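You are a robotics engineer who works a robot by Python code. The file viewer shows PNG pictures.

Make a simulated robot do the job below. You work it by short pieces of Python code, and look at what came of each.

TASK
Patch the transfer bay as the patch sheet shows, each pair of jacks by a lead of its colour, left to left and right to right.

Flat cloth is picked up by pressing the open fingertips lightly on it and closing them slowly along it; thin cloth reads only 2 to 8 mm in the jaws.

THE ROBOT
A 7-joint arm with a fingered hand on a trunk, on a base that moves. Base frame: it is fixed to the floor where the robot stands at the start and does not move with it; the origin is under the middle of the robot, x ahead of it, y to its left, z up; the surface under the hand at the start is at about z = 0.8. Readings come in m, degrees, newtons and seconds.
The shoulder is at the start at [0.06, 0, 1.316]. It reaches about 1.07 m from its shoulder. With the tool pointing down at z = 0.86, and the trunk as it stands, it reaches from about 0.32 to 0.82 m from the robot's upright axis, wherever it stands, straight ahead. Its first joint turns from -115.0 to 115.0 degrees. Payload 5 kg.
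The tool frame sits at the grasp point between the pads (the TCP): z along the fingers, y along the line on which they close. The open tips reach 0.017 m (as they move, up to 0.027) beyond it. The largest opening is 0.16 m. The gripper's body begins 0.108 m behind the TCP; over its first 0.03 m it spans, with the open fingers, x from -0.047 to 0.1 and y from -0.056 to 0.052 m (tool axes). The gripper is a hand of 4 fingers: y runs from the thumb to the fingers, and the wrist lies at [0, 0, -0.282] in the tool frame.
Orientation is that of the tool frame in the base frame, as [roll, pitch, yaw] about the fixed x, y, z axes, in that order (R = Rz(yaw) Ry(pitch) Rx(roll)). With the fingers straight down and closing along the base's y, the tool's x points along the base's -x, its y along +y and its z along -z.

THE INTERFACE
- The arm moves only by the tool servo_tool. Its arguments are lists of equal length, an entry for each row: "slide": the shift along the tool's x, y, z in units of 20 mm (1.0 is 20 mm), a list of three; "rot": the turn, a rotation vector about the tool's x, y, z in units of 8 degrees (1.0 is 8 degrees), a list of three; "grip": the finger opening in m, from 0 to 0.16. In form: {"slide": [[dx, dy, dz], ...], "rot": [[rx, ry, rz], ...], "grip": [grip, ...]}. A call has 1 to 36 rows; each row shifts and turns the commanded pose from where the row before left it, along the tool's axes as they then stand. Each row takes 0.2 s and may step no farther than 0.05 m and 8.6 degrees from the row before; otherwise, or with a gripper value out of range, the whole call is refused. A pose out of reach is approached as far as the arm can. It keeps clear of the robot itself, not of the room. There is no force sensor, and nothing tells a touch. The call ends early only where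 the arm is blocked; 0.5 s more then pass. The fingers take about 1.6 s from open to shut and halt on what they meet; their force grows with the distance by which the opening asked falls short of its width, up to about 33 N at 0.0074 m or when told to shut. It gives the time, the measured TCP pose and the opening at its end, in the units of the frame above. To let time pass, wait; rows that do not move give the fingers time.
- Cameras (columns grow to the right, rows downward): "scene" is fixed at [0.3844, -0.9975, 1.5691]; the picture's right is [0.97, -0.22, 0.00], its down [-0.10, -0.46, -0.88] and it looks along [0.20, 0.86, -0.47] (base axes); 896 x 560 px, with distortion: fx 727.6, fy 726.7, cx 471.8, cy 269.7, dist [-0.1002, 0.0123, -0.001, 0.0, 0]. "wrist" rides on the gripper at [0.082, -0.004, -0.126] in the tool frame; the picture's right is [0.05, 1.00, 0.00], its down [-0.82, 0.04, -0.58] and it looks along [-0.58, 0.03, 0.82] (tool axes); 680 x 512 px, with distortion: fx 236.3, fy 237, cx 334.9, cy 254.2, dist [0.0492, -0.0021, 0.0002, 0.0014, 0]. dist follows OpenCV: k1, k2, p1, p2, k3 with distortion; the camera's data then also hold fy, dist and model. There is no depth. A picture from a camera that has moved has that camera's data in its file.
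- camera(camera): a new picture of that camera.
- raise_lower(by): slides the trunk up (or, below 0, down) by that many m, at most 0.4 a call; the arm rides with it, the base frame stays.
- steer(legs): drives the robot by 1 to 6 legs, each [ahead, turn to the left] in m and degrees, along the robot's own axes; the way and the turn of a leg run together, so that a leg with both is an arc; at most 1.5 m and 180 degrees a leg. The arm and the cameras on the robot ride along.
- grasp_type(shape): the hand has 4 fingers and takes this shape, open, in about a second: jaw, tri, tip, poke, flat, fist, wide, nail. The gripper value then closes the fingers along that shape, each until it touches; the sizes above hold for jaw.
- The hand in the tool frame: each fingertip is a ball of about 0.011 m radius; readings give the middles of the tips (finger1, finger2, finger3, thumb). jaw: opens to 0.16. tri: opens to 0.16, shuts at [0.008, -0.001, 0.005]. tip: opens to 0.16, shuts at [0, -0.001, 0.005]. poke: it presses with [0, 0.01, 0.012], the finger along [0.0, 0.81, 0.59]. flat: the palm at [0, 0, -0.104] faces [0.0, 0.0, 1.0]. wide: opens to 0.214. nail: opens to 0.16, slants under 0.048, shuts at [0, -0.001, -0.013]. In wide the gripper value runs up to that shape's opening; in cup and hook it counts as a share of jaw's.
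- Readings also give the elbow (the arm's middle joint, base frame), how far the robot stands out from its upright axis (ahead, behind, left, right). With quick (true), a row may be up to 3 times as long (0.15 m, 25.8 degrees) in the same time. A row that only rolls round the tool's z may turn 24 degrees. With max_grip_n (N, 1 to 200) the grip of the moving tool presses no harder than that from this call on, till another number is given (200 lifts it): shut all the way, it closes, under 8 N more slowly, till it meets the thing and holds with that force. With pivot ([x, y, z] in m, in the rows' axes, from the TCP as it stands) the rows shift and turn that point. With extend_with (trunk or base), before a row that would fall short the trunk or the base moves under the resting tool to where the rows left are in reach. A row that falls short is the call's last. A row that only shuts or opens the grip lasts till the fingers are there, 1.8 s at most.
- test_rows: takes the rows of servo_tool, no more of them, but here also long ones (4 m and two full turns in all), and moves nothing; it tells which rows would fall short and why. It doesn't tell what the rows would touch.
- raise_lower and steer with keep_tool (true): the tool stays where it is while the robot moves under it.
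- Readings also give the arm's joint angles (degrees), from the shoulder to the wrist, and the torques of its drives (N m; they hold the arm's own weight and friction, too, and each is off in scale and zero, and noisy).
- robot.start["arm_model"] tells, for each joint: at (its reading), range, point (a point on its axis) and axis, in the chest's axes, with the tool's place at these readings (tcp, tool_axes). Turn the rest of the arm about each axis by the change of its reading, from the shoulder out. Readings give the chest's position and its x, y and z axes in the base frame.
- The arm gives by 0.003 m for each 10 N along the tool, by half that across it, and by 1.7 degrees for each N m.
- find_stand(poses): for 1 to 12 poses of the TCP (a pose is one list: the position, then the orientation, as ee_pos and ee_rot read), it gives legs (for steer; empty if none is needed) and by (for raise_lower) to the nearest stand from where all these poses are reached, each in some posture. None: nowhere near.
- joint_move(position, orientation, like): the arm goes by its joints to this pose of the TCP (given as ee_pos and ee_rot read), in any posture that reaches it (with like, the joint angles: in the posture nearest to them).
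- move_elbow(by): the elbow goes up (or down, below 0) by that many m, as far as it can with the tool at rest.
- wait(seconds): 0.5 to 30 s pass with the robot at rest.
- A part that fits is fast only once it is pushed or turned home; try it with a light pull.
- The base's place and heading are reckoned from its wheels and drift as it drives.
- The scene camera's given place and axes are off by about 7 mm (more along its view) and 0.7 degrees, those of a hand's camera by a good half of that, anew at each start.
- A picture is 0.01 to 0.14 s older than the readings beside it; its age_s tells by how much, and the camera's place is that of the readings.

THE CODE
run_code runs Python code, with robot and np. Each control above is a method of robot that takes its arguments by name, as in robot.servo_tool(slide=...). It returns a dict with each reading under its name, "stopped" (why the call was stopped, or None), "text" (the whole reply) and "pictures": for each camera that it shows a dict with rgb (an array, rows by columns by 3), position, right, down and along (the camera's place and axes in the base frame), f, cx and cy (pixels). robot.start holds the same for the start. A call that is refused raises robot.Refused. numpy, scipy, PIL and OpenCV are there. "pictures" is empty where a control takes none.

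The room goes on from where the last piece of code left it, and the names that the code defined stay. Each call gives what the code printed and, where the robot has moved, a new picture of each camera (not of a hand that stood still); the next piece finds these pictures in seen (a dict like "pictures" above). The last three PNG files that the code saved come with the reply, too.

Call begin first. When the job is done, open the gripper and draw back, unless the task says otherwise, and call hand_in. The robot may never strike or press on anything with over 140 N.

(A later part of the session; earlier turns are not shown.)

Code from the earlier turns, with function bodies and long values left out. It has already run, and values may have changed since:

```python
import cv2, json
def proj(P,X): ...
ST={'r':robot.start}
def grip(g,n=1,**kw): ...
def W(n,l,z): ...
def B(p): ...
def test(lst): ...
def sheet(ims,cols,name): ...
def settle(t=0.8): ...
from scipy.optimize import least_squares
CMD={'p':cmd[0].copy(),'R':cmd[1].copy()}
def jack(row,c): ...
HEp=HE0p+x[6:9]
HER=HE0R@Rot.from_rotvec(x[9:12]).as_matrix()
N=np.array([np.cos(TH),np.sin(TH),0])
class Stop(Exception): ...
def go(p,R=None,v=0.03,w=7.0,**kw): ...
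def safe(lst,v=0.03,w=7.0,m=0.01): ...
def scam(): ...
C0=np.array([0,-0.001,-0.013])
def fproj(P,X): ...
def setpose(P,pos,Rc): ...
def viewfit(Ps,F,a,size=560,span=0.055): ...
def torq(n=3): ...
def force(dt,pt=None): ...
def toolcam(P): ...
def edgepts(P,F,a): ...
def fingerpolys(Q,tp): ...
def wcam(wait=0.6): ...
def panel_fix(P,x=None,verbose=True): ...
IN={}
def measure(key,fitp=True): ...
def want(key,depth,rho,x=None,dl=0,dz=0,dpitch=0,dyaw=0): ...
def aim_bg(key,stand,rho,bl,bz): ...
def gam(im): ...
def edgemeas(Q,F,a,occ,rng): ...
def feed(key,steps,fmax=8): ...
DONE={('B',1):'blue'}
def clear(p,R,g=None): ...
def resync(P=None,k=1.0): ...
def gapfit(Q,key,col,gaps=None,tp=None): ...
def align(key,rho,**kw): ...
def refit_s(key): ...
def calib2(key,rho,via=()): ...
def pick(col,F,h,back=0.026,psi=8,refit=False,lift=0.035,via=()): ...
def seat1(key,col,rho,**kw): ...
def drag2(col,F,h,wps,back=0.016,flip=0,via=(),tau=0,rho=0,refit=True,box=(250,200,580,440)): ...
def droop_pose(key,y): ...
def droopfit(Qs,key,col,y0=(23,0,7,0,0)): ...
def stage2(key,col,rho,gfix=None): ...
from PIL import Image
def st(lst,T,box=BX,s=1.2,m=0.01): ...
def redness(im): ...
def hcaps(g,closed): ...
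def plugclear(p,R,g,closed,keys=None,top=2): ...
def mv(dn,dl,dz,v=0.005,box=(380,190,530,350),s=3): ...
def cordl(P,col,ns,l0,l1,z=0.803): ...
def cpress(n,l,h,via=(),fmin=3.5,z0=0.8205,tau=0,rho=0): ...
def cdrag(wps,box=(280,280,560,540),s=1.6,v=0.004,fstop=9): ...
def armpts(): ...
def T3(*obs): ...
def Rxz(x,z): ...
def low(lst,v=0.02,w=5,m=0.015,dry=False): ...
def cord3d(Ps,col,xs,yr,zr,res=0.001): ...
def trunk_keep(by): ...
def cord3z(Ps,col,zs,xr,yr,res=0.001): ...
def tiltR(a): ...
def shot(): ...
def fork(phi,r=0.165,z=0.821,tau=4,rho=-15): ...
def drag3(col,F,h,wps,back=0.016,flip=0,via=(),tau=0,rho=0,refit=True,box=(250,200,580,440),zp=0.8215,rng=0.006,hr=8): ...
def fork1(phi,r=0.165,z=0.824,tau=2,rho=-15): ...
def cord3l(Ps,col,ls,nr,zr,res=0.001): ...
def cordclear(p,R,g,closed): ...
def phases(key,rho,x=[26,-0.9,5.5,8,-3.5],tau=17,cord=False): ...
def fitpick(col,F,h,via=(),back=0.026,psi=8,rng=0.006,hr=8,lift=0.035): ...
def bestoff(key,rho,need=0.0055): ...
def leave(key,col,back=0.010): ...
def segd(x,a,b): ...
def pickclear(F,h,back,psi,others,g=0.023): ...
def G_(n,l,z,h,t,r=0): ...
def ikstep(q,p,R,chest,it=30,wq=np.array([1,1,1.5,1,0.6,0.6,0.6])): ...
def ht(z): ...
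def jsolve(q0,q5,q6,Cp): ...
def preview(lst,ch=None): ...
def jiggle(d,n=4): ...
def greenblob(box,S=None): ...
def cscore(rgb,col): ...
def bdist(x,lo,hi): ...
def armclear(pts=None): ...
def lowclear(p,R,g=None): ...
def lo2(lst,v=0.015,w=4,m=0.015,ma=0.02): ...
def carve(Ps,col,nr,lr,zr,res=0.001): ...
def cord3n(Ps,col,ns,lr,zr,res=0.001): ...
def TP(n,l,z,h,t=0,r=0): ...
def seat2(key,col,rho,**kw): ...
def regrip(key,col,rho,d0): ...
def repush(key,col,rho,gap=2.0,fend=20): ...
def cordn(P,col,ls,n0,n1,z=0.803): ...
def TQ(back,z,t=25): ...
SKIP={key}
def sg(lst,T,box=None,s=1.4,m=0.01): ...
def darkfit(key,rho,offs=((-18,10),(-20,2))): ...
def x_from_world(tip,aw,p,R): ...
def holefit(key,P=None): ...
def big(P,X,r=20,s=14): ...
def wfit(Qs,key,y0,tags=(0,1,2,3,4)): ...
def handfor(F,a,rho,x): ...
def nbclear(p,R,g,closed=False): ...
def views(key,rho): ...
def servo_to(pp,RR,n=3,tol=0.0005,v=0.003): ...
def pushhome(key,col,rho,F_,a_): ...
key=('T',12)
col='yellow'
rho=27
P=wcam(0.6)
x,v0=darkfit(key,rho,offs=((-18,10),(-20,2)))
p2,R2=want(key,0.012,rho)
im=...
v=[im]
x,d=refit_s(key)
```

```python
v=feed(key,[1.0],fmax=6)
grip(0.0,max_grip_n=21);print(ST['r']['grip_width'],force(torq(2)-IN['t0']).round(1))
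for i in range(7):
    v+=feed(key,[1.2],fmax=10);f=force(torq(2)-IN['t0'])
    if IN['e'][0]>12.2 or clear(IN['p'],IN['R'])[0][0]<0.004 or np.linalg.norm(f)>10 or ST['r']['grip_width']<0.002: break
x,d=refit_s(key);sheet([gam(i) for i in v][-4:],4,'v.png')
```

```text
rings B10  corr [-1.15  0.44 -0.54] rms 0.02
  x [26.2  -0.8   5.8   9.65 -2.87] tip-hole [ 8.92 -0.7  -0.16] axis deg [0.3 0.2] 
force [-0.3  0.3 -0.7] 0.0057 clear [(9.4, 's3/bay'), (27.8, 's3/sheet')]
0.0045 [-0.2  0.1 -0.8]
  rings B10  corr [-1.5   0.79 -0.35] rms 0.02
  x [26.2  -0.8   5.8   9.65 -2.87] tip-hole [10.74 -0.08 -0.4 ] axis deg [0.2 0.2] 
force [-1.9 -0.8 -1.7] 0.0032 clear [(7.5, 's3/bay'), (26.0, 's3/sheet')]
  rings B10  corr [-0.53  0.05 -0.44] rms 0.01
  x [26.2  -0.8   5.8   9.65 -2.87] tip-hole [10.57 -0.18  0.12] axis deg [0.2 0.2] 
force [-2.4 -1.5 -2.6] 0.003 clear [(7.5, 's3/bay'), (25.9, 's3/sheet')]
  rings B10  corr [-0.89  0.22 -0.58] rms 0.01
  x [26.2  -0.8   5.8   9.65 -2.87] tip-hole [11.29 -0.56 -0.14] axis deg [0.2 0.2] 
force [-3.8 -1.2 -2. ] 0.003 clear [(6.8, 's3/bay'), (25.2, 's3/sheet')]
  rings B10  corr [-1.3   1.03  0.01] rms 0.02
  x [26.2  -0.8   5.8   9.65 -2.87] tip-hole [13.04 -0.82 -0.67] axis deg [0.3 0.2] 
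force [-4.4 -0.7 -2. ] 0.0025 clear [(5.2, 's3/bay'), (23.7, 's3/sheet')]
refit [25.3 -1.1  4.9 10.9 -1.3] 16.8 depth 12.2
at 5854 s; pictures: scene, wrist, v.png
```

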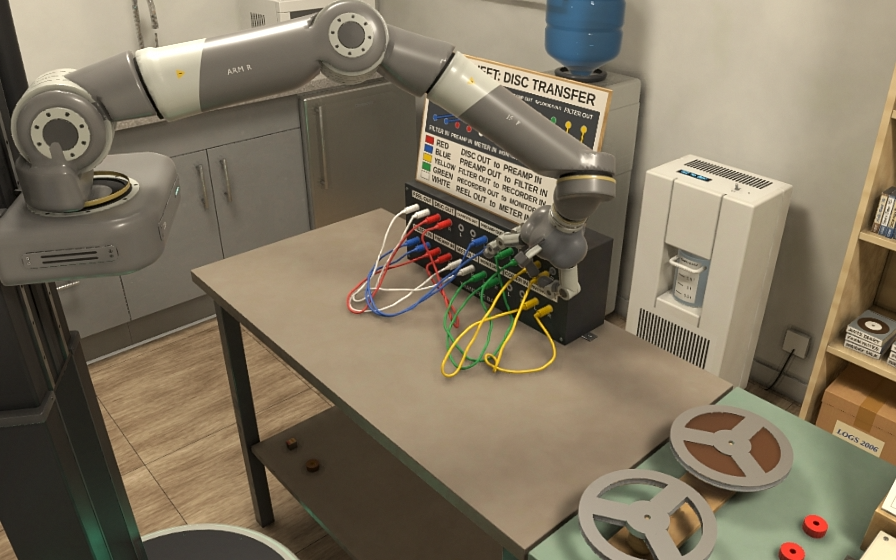

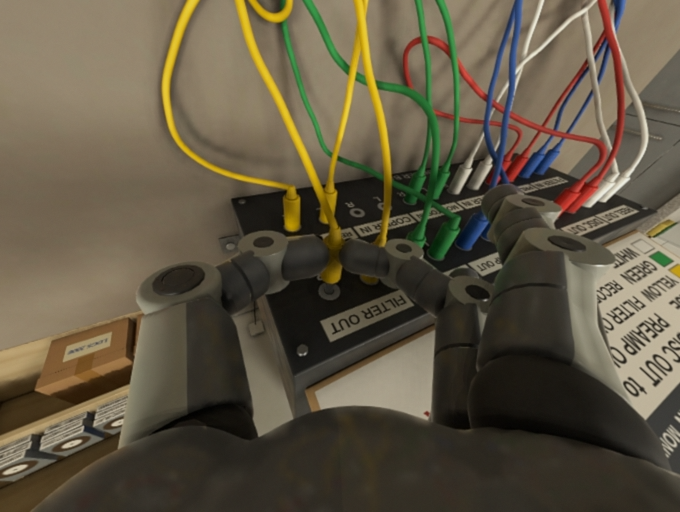

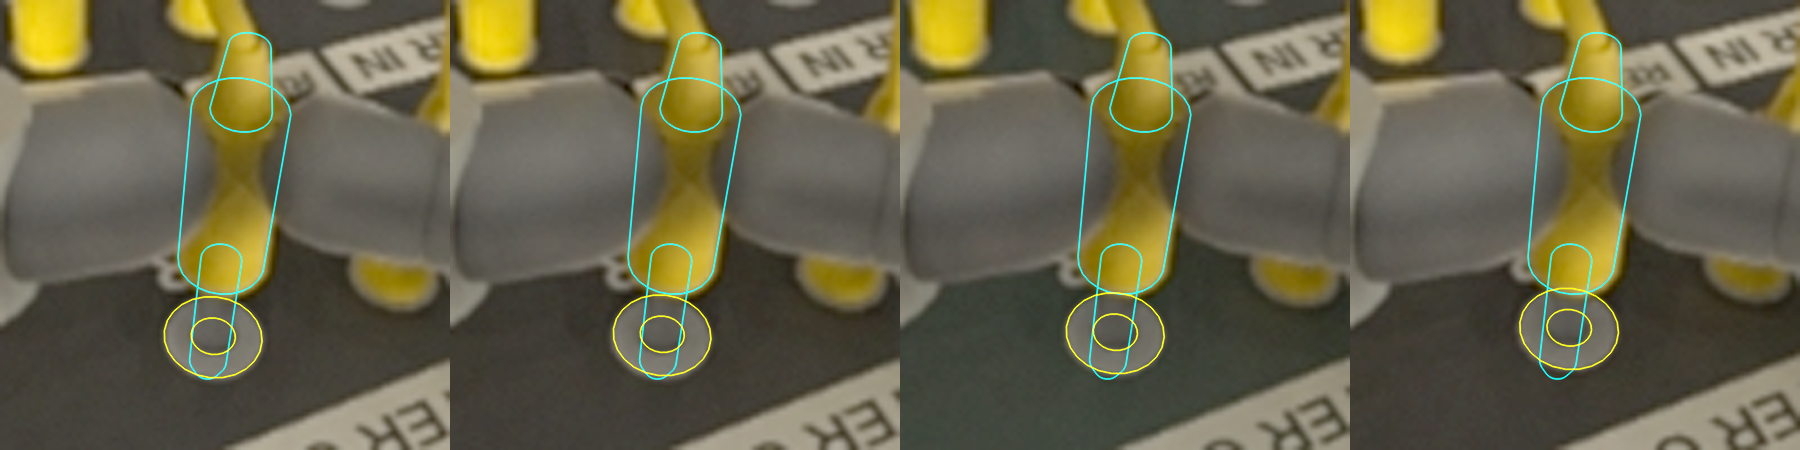

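```python
go(CMD['p']-N*0.0008,v=0.0015);grip(0.013,max_grip_n=200);settle(0.5);grip(0.019)
Qs=views(key,rho)
y,(F_,a_)=wfit(Qs,key,[12,0,0.2,0,1.5]);y,(F_,a_)=wfit(Qs,key,y)
sheet(viewfit(Qs,F_,a_,450),4,'v.png')
```

```text
rings B10  corr [-1.62  1.51  0.21] rms 0.03
  rings T6 B9 B10  corr [-0.5   0.89 -0.81] rms 0.06
  rings T5 T6 B10  corr [0.01 0.41 0.32] rms 0.01
tip depth,dl,dz,yaw,pitch [13.11  0.01  0.56  0.44  1.72] rms 0.27
tip depth,dl,dz,yaw,pitch [13.13  0.    0.54  0.44  1.69] rms 0.28
at 5865 s; pictures: scene, wrist, v.png
```

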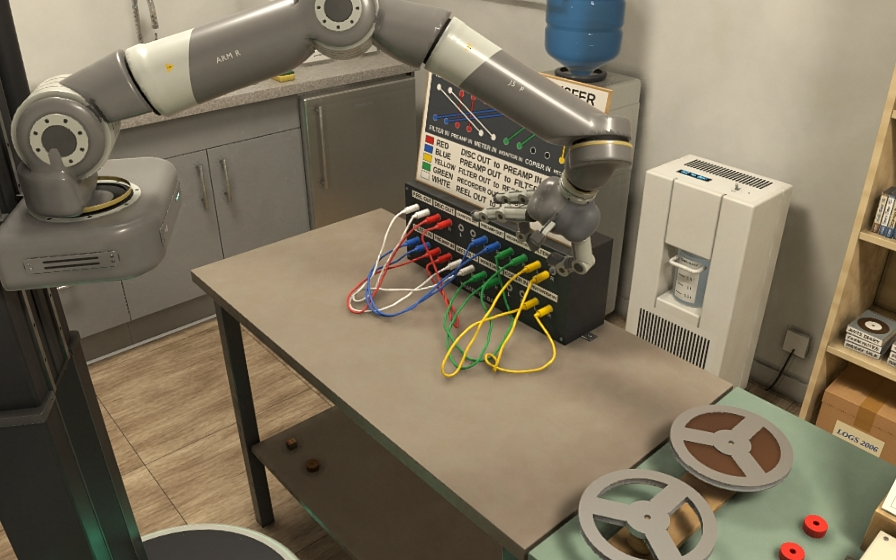

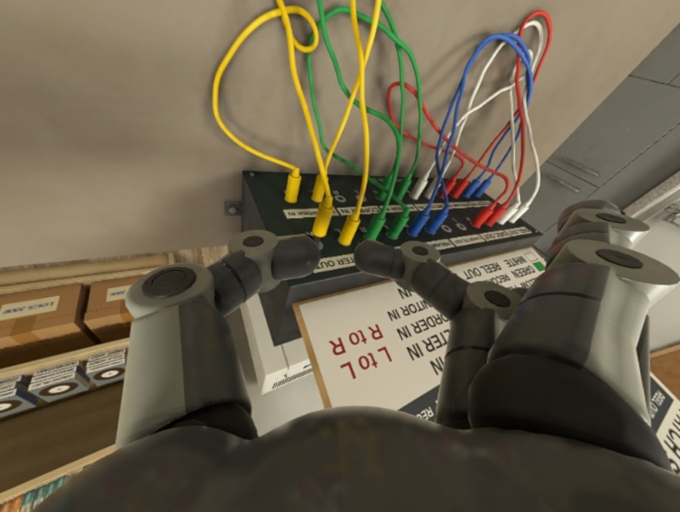

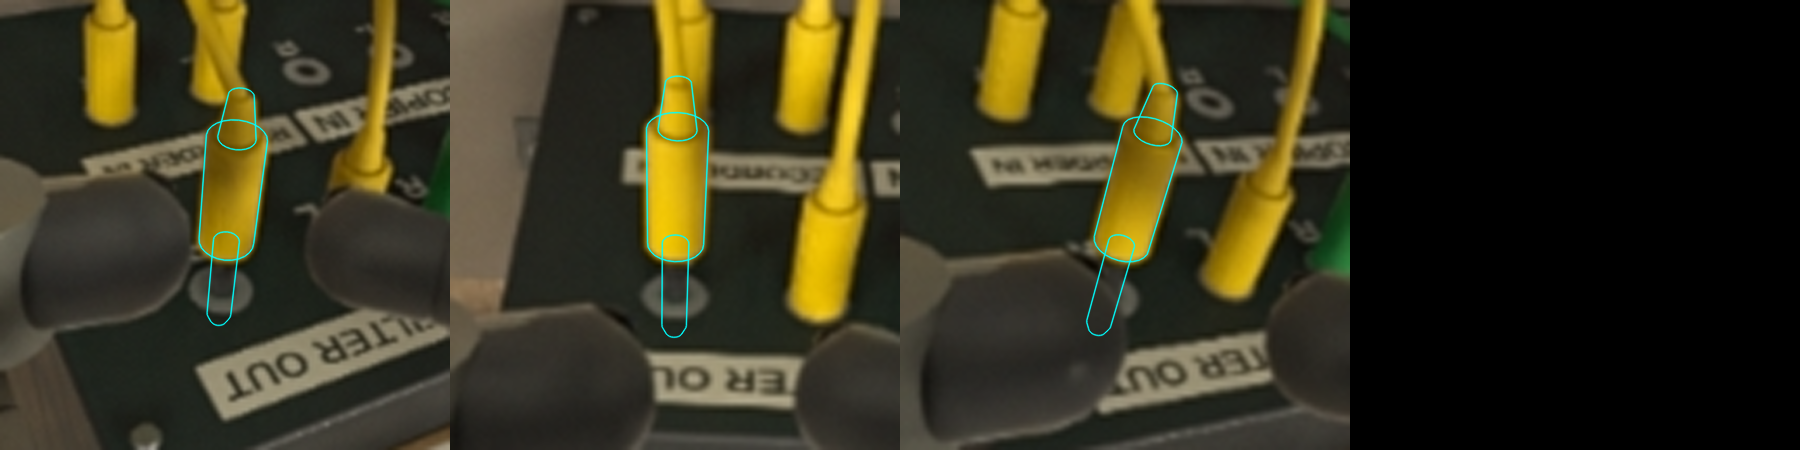

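```python
def push(key,steps,fmax=22,t0=None):
    t0=torq(3) if t0 is None else t0;log=[]
    for s in steps:
        fl=IN.get('fl',np.zeros(3))
        go(CMD['p']+W(s,np.clip(0.15*fl[1],-0.5,0.5),np.clip(0.12*fl[2],-0.4,0.4))*0.001,v=0.002);f=force(torq(2)-t0);IN['fl']=f;P=wcam(0);p,R,ks=panel_fix(P,verbose=False);e=B(p+R@C0-jack(*key))*1000
        print('  pinch',e.round(1),'f',f.round(1),'w',ST['r']['grip_width'],'clr',[(round(c*1000),n) for c,n in clear(p,R)[:1]],len(ks));log.append((e[0],f[0]))
        if -f[0]>fmax or np.hypot(f[1],f[2])>14: break
    return setpose(P,p+R@HEp,R@HER),log
IN['fl']=np.zeros(3);rho=33
ok,v=pushhome(key,col,rho,F_,a_);print(ok);sheet(v,min(4,len(v)),'a.png')
```

```text
rings T5 T6 B9 B10  corr [ 0.65  1.43 -0.18] rms 0.17
servo err [0.9 0.3 0.9] 3
  rings B9 B10  corr [-0.82  0.42 -0.22] rms 0.03
w 0.0012
  pinch [-55.   -1.7   1.1] f [-1.9  0.1  0.2] w 0.0008 clr [(20, 's3/bay')] 2
  pinch [-52.8  -1.7   0.5] f [-1.6  0.3  0. ] w 0.0008 clr [(18, 's3/bay')] 2
  pinch [-52.1  -1.8   0.8] f [-4.7  0.3  0. ] w 0.0008 clr [(17, 's3/bay')] 2
  pinch [-50.8  -2.2   0.4] f [-8.3  1.8  0.3] w 0.0008 clr [(16, 's3/bay')] 2
  pinch [-49.9  -2.3  -0.1] f [-13.1   2.    0.6] w 0.0008 clr [(15, 's3/bay')] 2
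  pinch [-44.4  -2.    0.7] f [-9.   0.2 -1.1] w 0.0007 clr [(9, 's3/bay')] 2
  pinch [-42.3  -2.1   1. ] f [-8.6  0.7 -2.2] w 0.0007 clr [(7, 's3/bay')] 2
  pinch [-39.6  -1.8   0.7] f [-7.8 -0.5 -2.3] w 0.0007 clr [(5, 's3/bay')] 2
  pinch [-39.2  -2.    0.1] f [-13.5   1.1   0.5] w 0.0008 clr [(4, 's3/bay')] 2
  pinch [-39.2  -2.    0.2] f [-13.6   1.7  -1. ] w 0.0008 clr [(4, 's3/bay')] 2
  pinch [-39.1  -2.1   0. ] f [-19.1   1.5  -0.4] w 0.0015 clr [(4, 's3/bay')] 2
  rings T5 T6 B9  corr [ 0.04  0.93 -1.43] rms 0.1
gap wrist 1.0 scene 0.5
True
at 5901 s; pictures: scene, wrist, a.png
```

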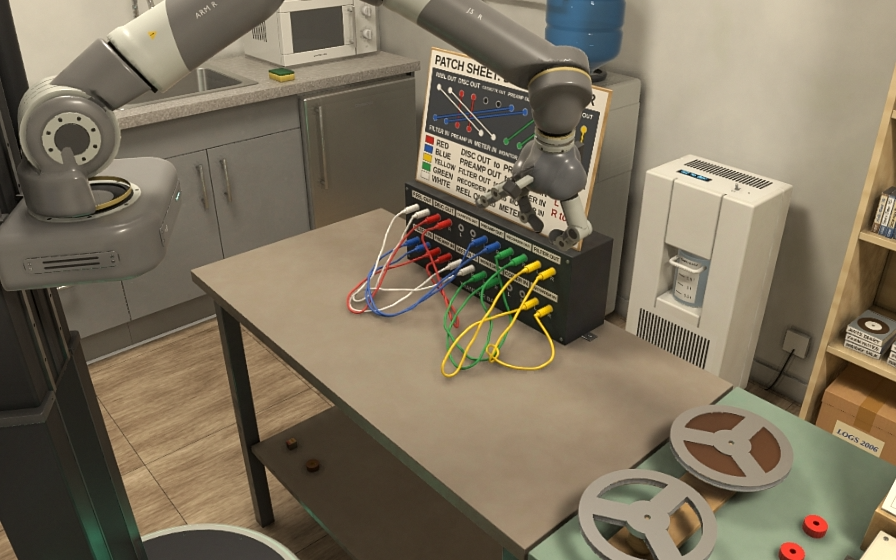

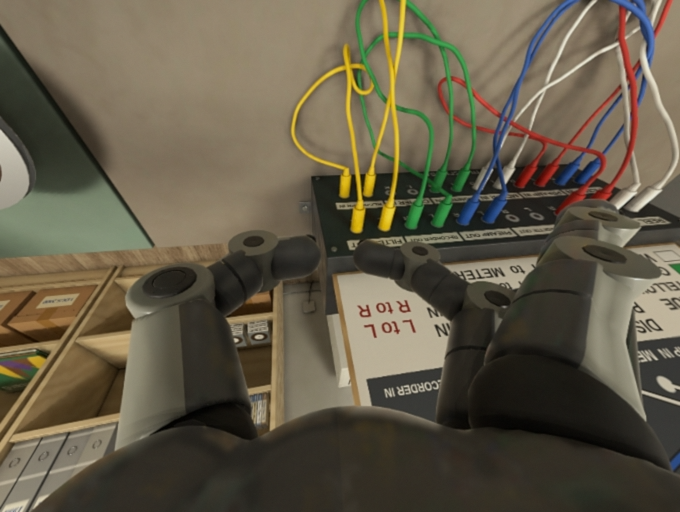

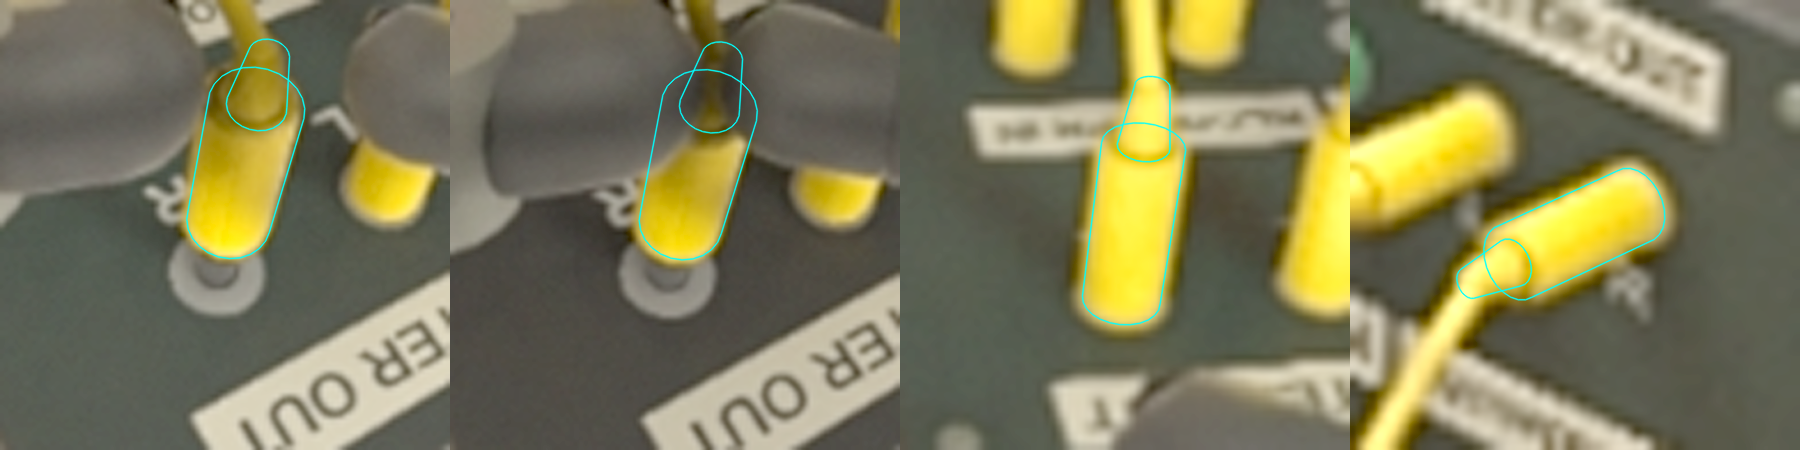

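```python
SKIP.clear();VT=[];VB=[]
for l_ in (-0.278,-0.206,-0.134,-0.062,0.01,0.082):
    safe([G_(0.675,l_,1.035,0,14,0)],m=0.008,v=0.015);P=wcam(0.6);p,R,ks=panel_fix(P,verbose=False);VT.append((l_,setpose(P,p+R@HEp,R@HER),len(ks)))
for l_ in (0.082,0.01,-0.062,-0.134,-0.206,-0.278):
    safe([G_(0.675,l_,1.05,0,0,0)],m=0.008,v=0.015);P=wcam(0.6);p,R,ks=panel_fix(P,verbose=False);VB.append((l_,setpose(P,p+R@HEp,R@HER),len(ks)))
print([v[2] for v in VT],[v[2] for v in VB])
rows={'T':[],'B':[]}
for k in sorted(DONE):
    lj=B(jack(*k))[1];V=VT if k[0]=='T' else VB;Q=min(V,key=lambda v:abs(v[0]-lj))[1]
    g=gapfit(Q,k,DONE[k],gaps=np.arange(-3,8,0.5));print(k,DONE[k],g,end=' | ')
    u=np.round(proj(Q,jack(*k)-N*0.012)[0]).astype(int);r=30 if k[0]=='T' else 22
    im=gam(cv2.resize(Q['rgb'][u[1]-r:u[1]+r,u[0]-r:u[0]+r],(350,350),interpolation=cv2.INTER_CUBIC)).copy();cv2.putText(im,'%s%d'%k,(5,25),0,0.8,(0,255,255),2);rows[k[0]].append(im)
sheet(rows['T'],5,'a.png');sheet(rows['B'],5,'b.png')
```

```text
no rings
no rings
[3, 3, 3, 2, 3, 2] [2, 2, 0, 0, 1, 3]
('B', 1) blue -1.0 | ('B', 2) blue 0.5 | ('B', 3) red 0.5 | ('B', 4) red 0.0 | ('B', 5) white 0.5 | ('B', 6) white 2.0 | ('B', 7) green -1.0 | ('B', 8) green 0.5 | ('B', 11) yellow 0.0 | ('B', 12) yellow -0.5 | ('T', 1) white 0.0 | ('T', 2) white 0.0 | ('T', 3) red 0.5 | ('T', 4) red 0.5 | ('T', 7) blue 0.0 | ('T', 8) blue 0.0 | ('T', 9) green 0.5 | ('T', 10) green 1.5 | ('T', 11) yellow 1.0 | ('T', 12) yellow 2.0 |
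at 5926 s; pictures: scene, wrist, a.png, b.png
```

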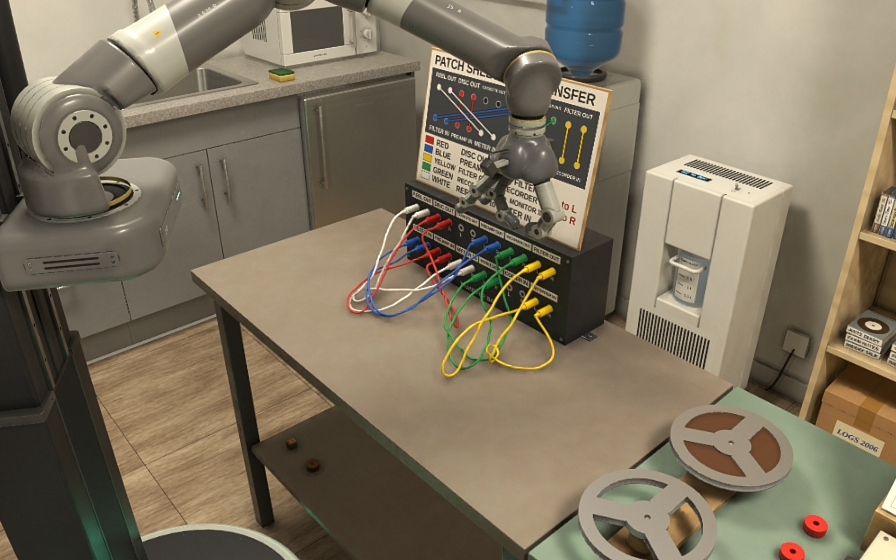

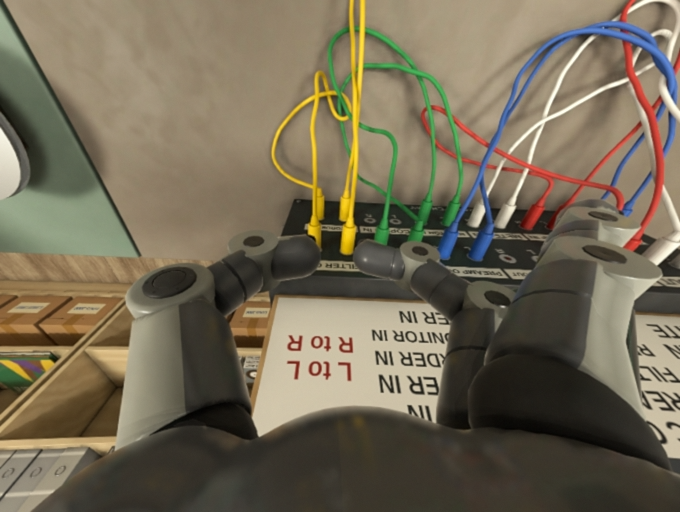

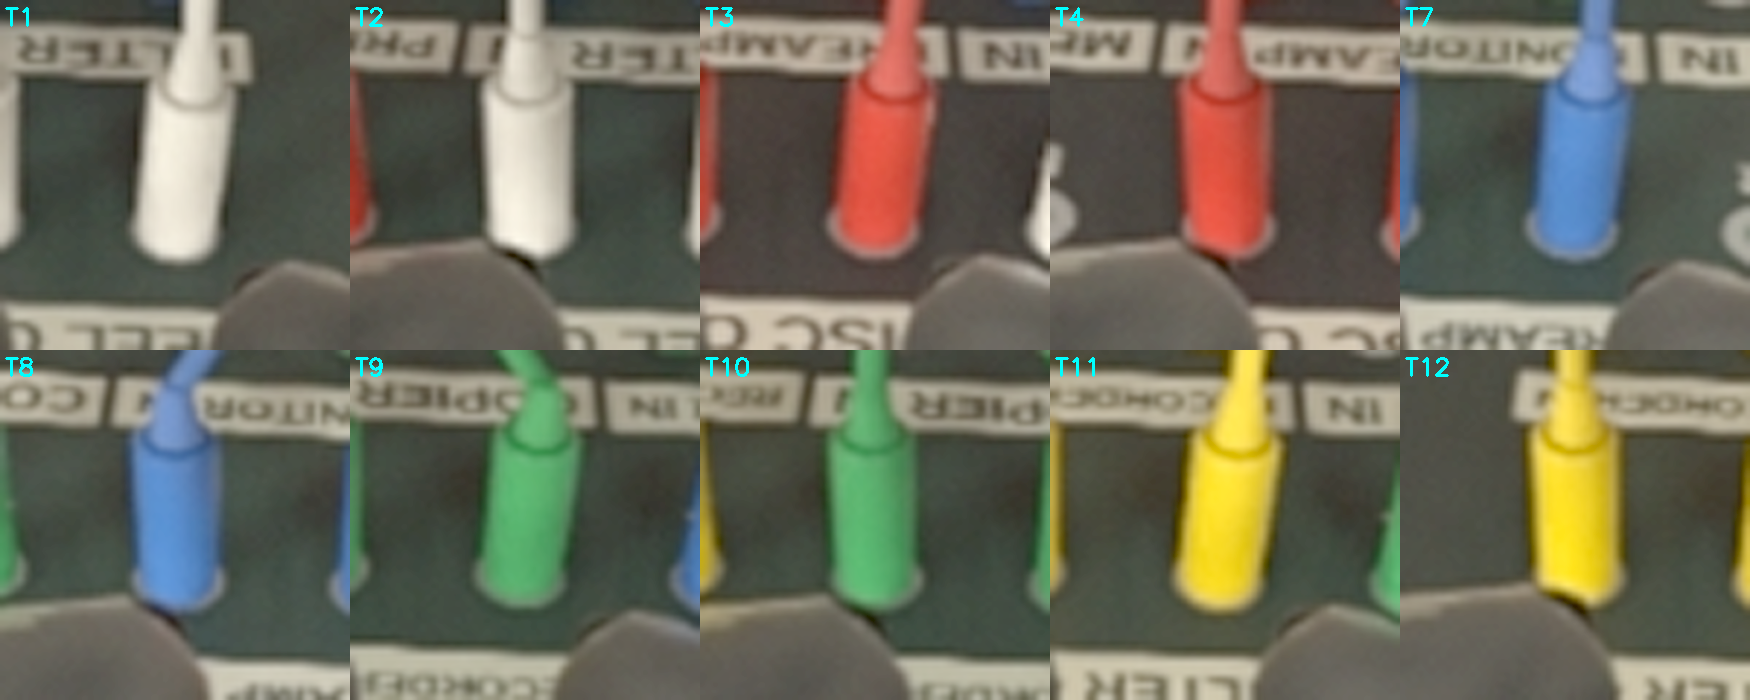

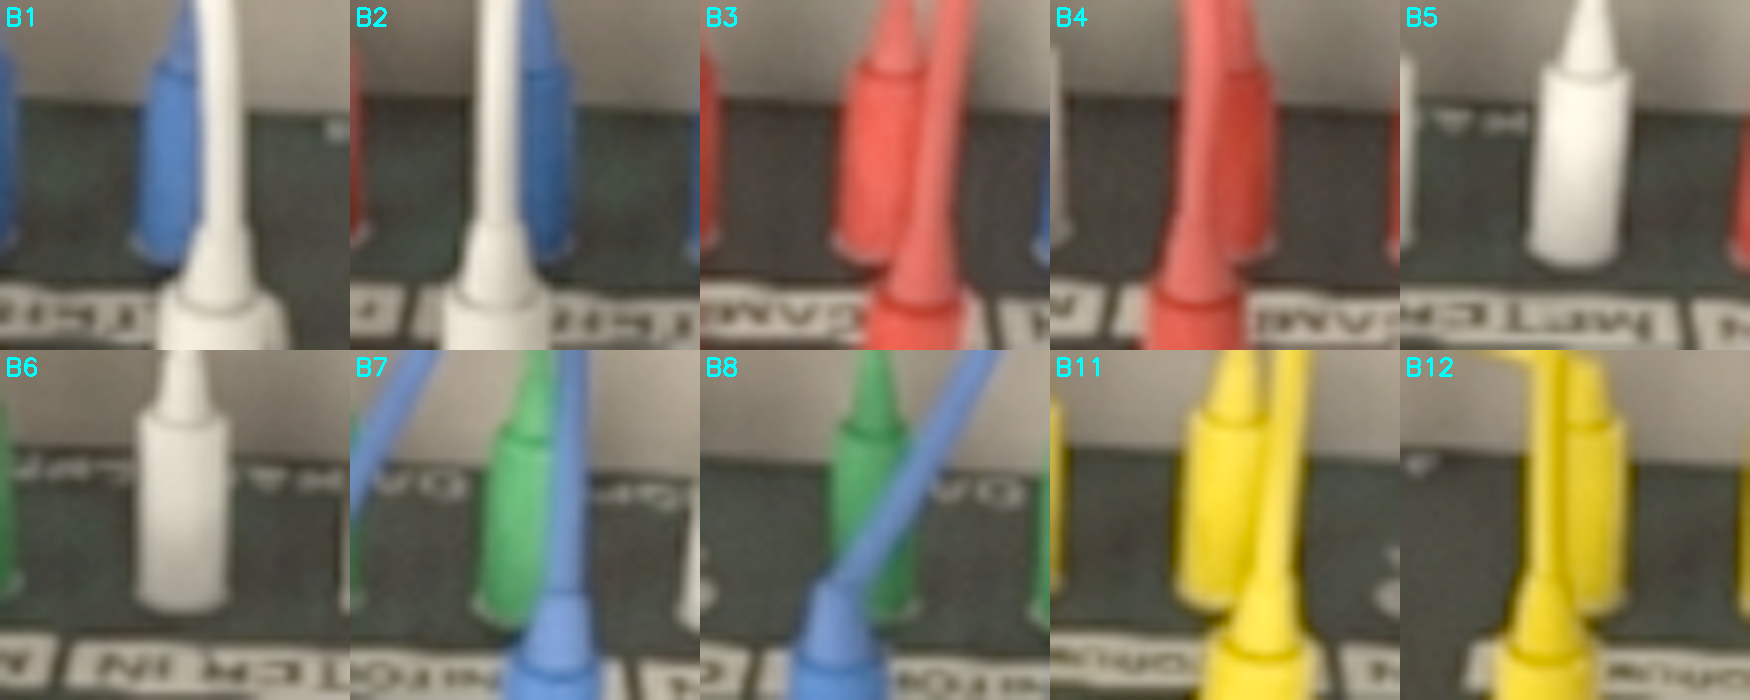

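```python
def depthfit(Qs,key):
    J=jack(*key);g=0.0;out=[]
    for Q in Qs:
        occ=fingerpolys(toolcam(Q),Q['tips']);g=0.0
        for rng in (3,2,1.5):
            m,n,w,tag=edgemeas(Q,J-N*g*0.001,N,occ,rng);w=w*np.isin(tag,(0,1,3,4))
            def rs(y): return ((fproj(Q,edgepts(Q,J+W(-y[0],y[1],0)*0.001,N)[0][:,0])-m)*n).sum(1)
            ww=w/np.sqrt(1+(rs([g,0])/(rng*0.5))**2)
            g=least_squares(lambda y:np.r_[rs(y)*ww/0.5,y[1]/1.0],[g,0],loss='soft_l1').x[0]
        out.append(round(float(g),1))
    return out
for k in sorted(DONE):
    lj=B(jack(*k))[1];V=[v for v in VT+VB if v[2]>=2 and abs(v[0]-lj)<0.10]
    o=depthfit([v[1] for v in V],k);print(k,DONE[k],'median',np.median(o),o)
```

```text
('B', 1) blue median -0.15000000000000002 [-0.1, -0.4, -0.0, -0.2]
('B', 2) blue median -0.25 [-0.6, 0.2, -0.3, -0.2]
('B', 3) red median -0.2 [-0.3, -0.6, 0.1, -0.2, -0.2]
('B', 4) red median -0.3 [-0.4, -0.4, -0.1, -0.3, -0.0]
('B', 5) white median -0.25 [-0.3, -0.2, -0.2, -0.3]
('B', 6) white median -0.1 [-0.1, 0.0, -0.1, -0.1]
('B', 7) green median -1.0 [-0.9, -1.0, -1.0]
('B', 8) green median -0.6 [-0.6, -0.1, -1.2]
('B', 11) yellow median 0.0 [-0.1, 0.0, 0.1]
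('B', 12) yellow median 0.0 [0.0, -0.1, -0.0]
('T', 1) white median -0.05 [-0.1, -0.3, -0.0, 0.5]
('T', 2) white median 0.2 [0.1, -0.3, 0.4, 0.3]
('T', 3) red median 0.1 [0.1, 0.1, 0.5, 0.9, -0.1]
('T', 4) red median 0.5 [-0.2, 0.5, 0.7, 0.5, 0.3]
('T', 7) blue median 0.2 [0.2, 0.4, 0.1]
('T', 8) blue median 0.3 [0.3, 0.4, 0.2]
('T', 9) green median 0.45 [0.5, 0.4, 0.3, 0.6]
('T', 10) green median 0.55 [0.7, 0.5, 0.6, 0.4]
('T', 11) yellow median 0.3 [0.1, 0.5, 0.3]
('T', 12) yellow median 0.4 [0.2, 0.7, 0.4]
at 5926 s; pictures: none, as the robot has not moved
```

```python
VV=[]
for q_ in (G_(0.60,-0.20,1.03,0,5,0),G_(0.60,-0.04,1.02,0,5,0),G_(0.60,0.07,1.02,0,5,0)):
    safe([q_],m=0.01,v=0.02);VV.append(wcam(0.6))
def cr(P,box,s): return cv2.resize(P['rgb'][box[1]:box[3],box[0]:box[2]],None,fx=s,fy=s,interpolation=cv2.INTER_CUBIC)[::-1,::-1]
Image.fromarray(np.ascontiguousarray(cr(VV[0],(130,0,560,320),3.5))).save('a.png')
Image.fromarray(np.ascontiguousarray(cr(VV[1],(130,0,560,320),3.5))).save('b.png')
Image.fromarray(np.ascontiguousarray(cr(VV[2],(60,0,490,320),3.5))).save('c.png')
```

```text
at 5934 s; pictures: scene, wrist, a.png, b.png, c.png
```

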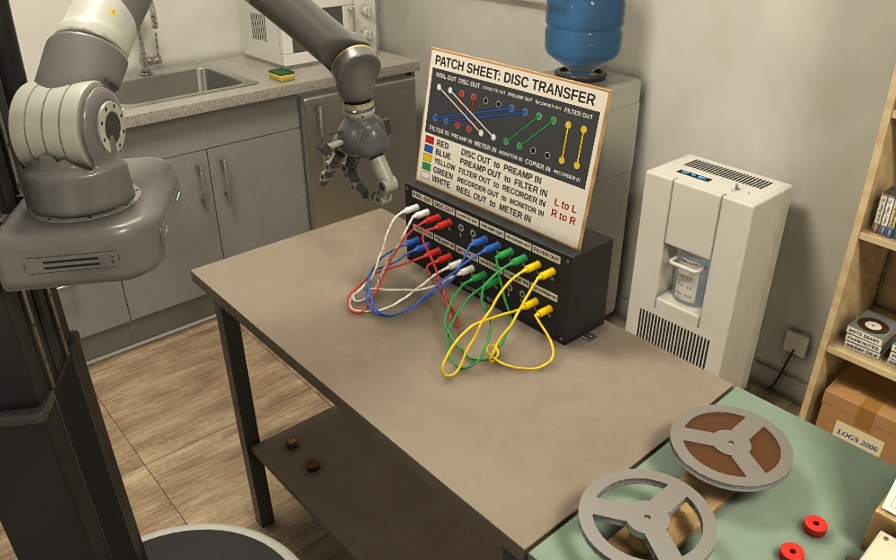

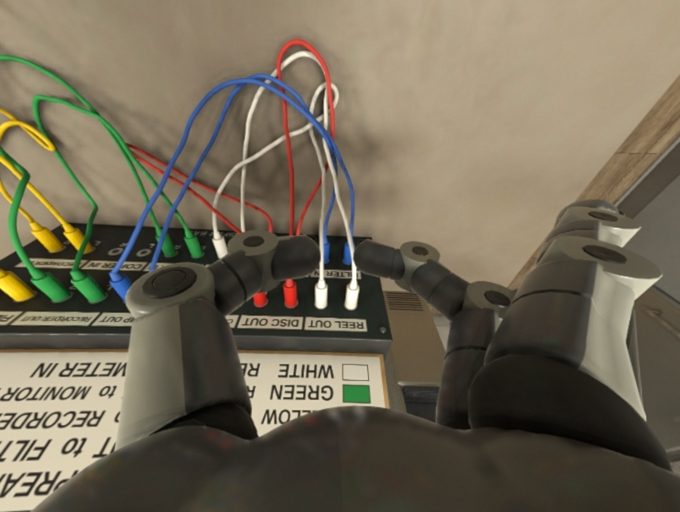

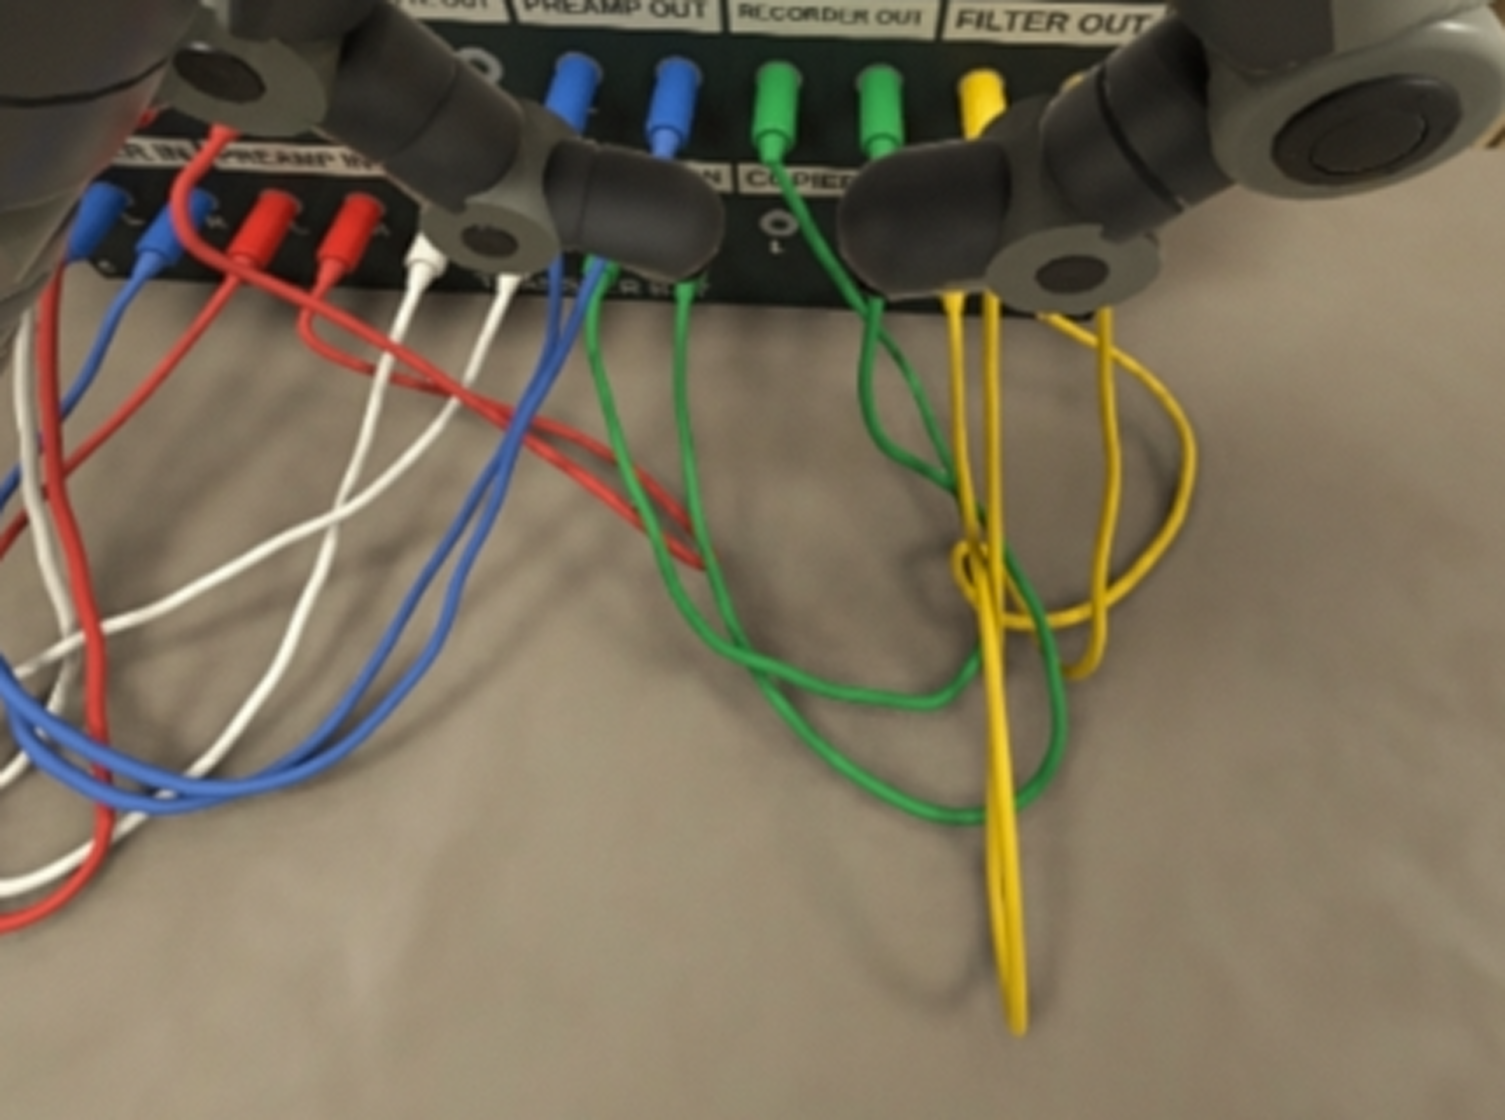

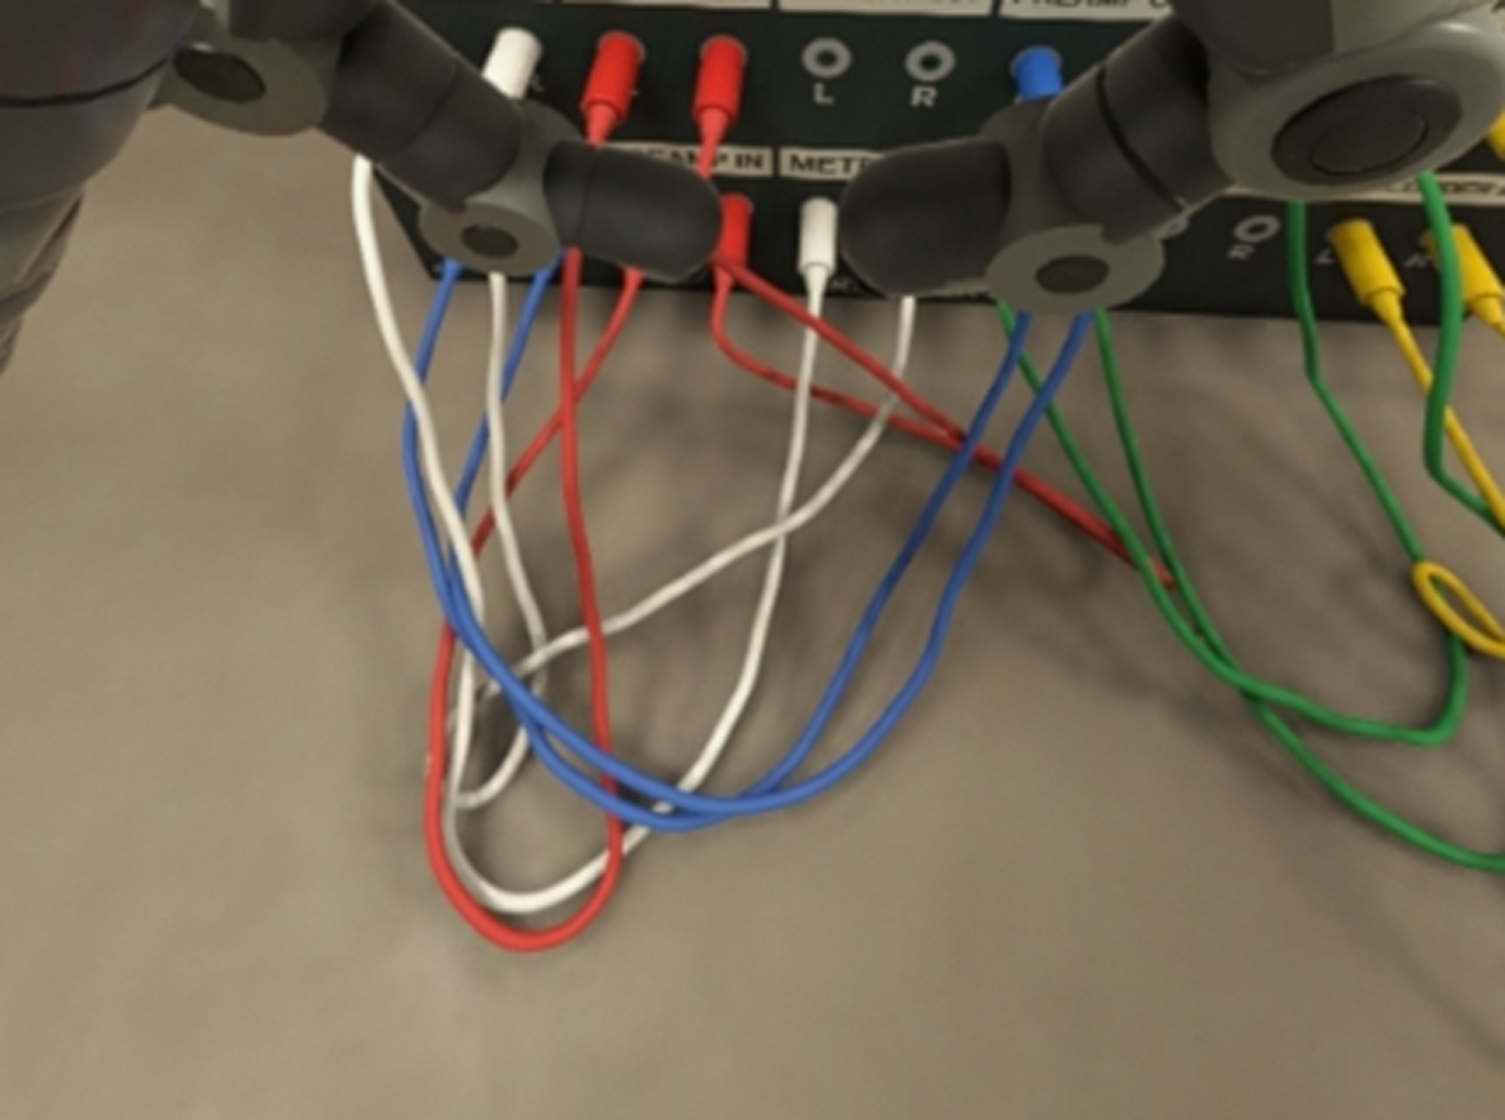

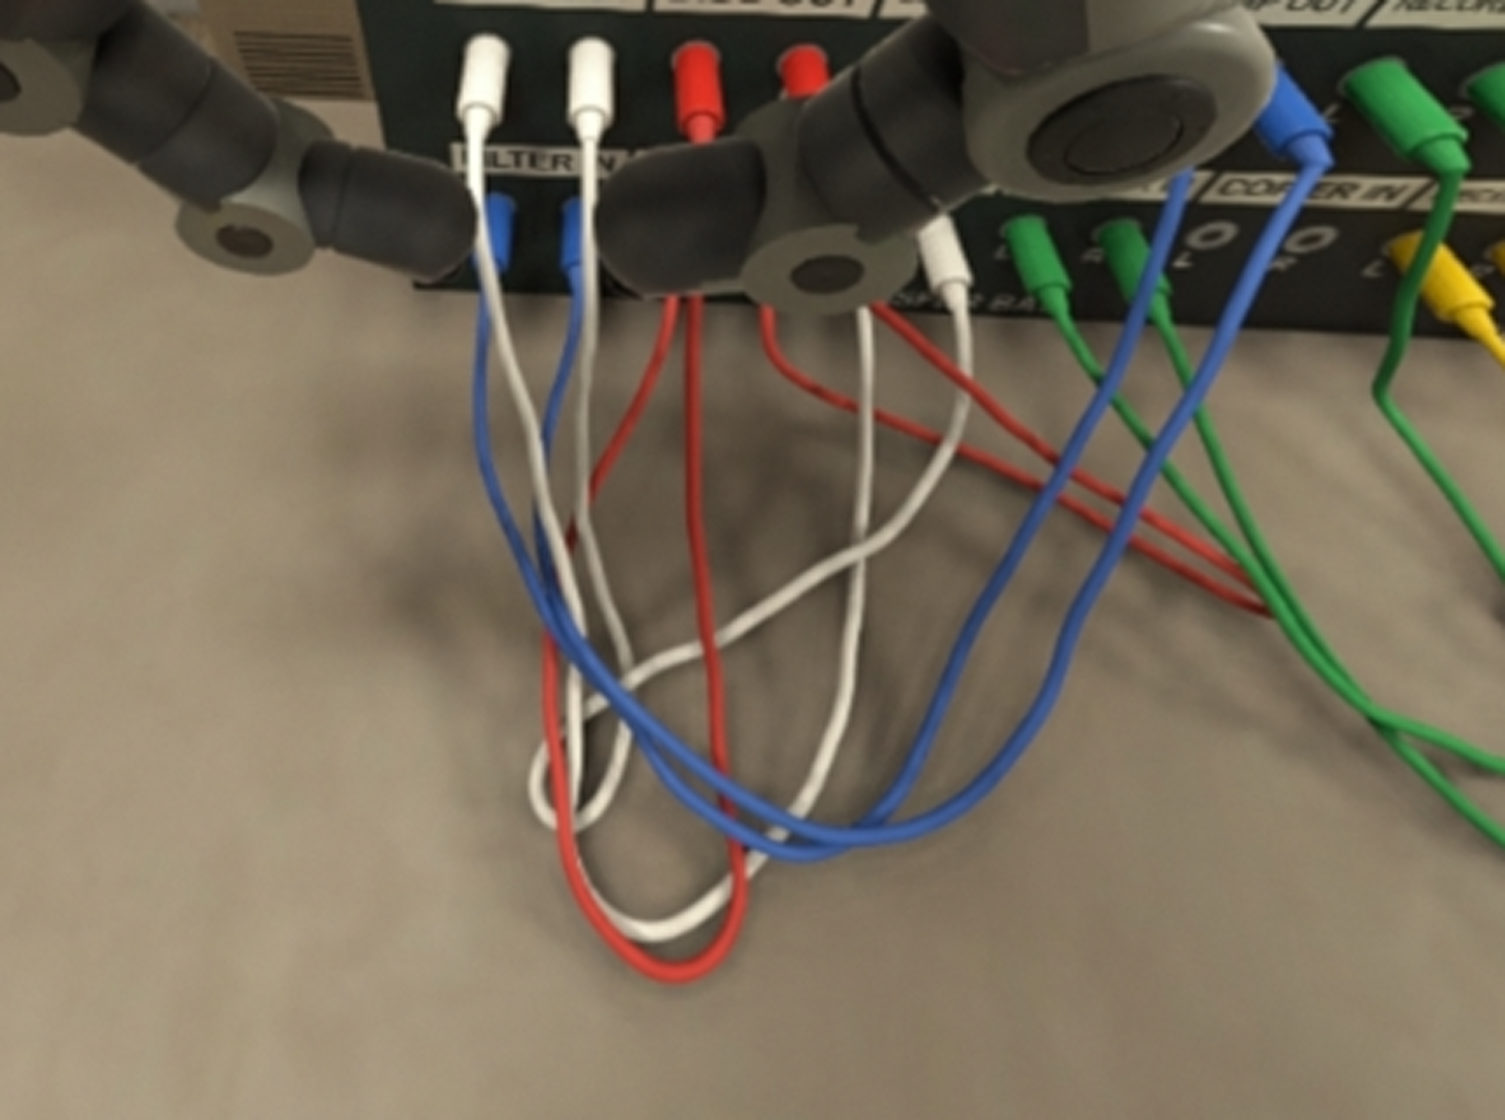

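```python
VW=[]
for lst in ([G_(0.55,0.10,1.04,-20,0,0),G_(0.50,0.10,1.0,-70,0,0)],[G_(0.47,0.02,1.0,-20,0,0),G_(0.50,0.02,0.99,0,-5,0)]):
    try:
        preview(lst);safe(lst,m=0.01,v=0.02);VW.append(wcam(0.6))
    except Stop as e: print('skip',str(e)[:200])
for P,nm in zip(VW,('a.png','b.png')): Image.fromarray(np.ascontiguousarray(cr(P,(120,0,640,380),3))).save(nm)
Ss=[scam() for i in range(3)];S=dict(Ss[0]);S['rgb']=np.mean([s_['rgb'] for s_ in Ss],0).astype(np.uint8)
Image.fromarray(cv2.resize(S['rgb'][40:390,330:630],None,fx=4,fy=4,interpolation=cv2.INTER_CUBIC)).save('c.png')
```

```text
[ -81.   43.  -46.  109. -123.  -54.  105.] elbow [0.25 0.17 1.56] wrist [0.55 0.1  1.31]
   [ -85.   45.  -47.  118. -115.  -47.  146.] elbow [0.24 0.19 1.55] wrist [0.5  0.1  1.27]
every row is in reach
   [ -82.   44.  -52.  126. -108.  -46.   79.] elbow [0.25 0.18 1.56] wrist [0.47 0.02 1.27]
   [ -78.   50.  -51.  117. -111.  -55.   68.] elbow [0.28 0.18 1.53] wrist [0.52 0.02 1.26]
every row is in reach
at 5941 s; pictures: scene, wrist, a.png, b.png, c.png
```

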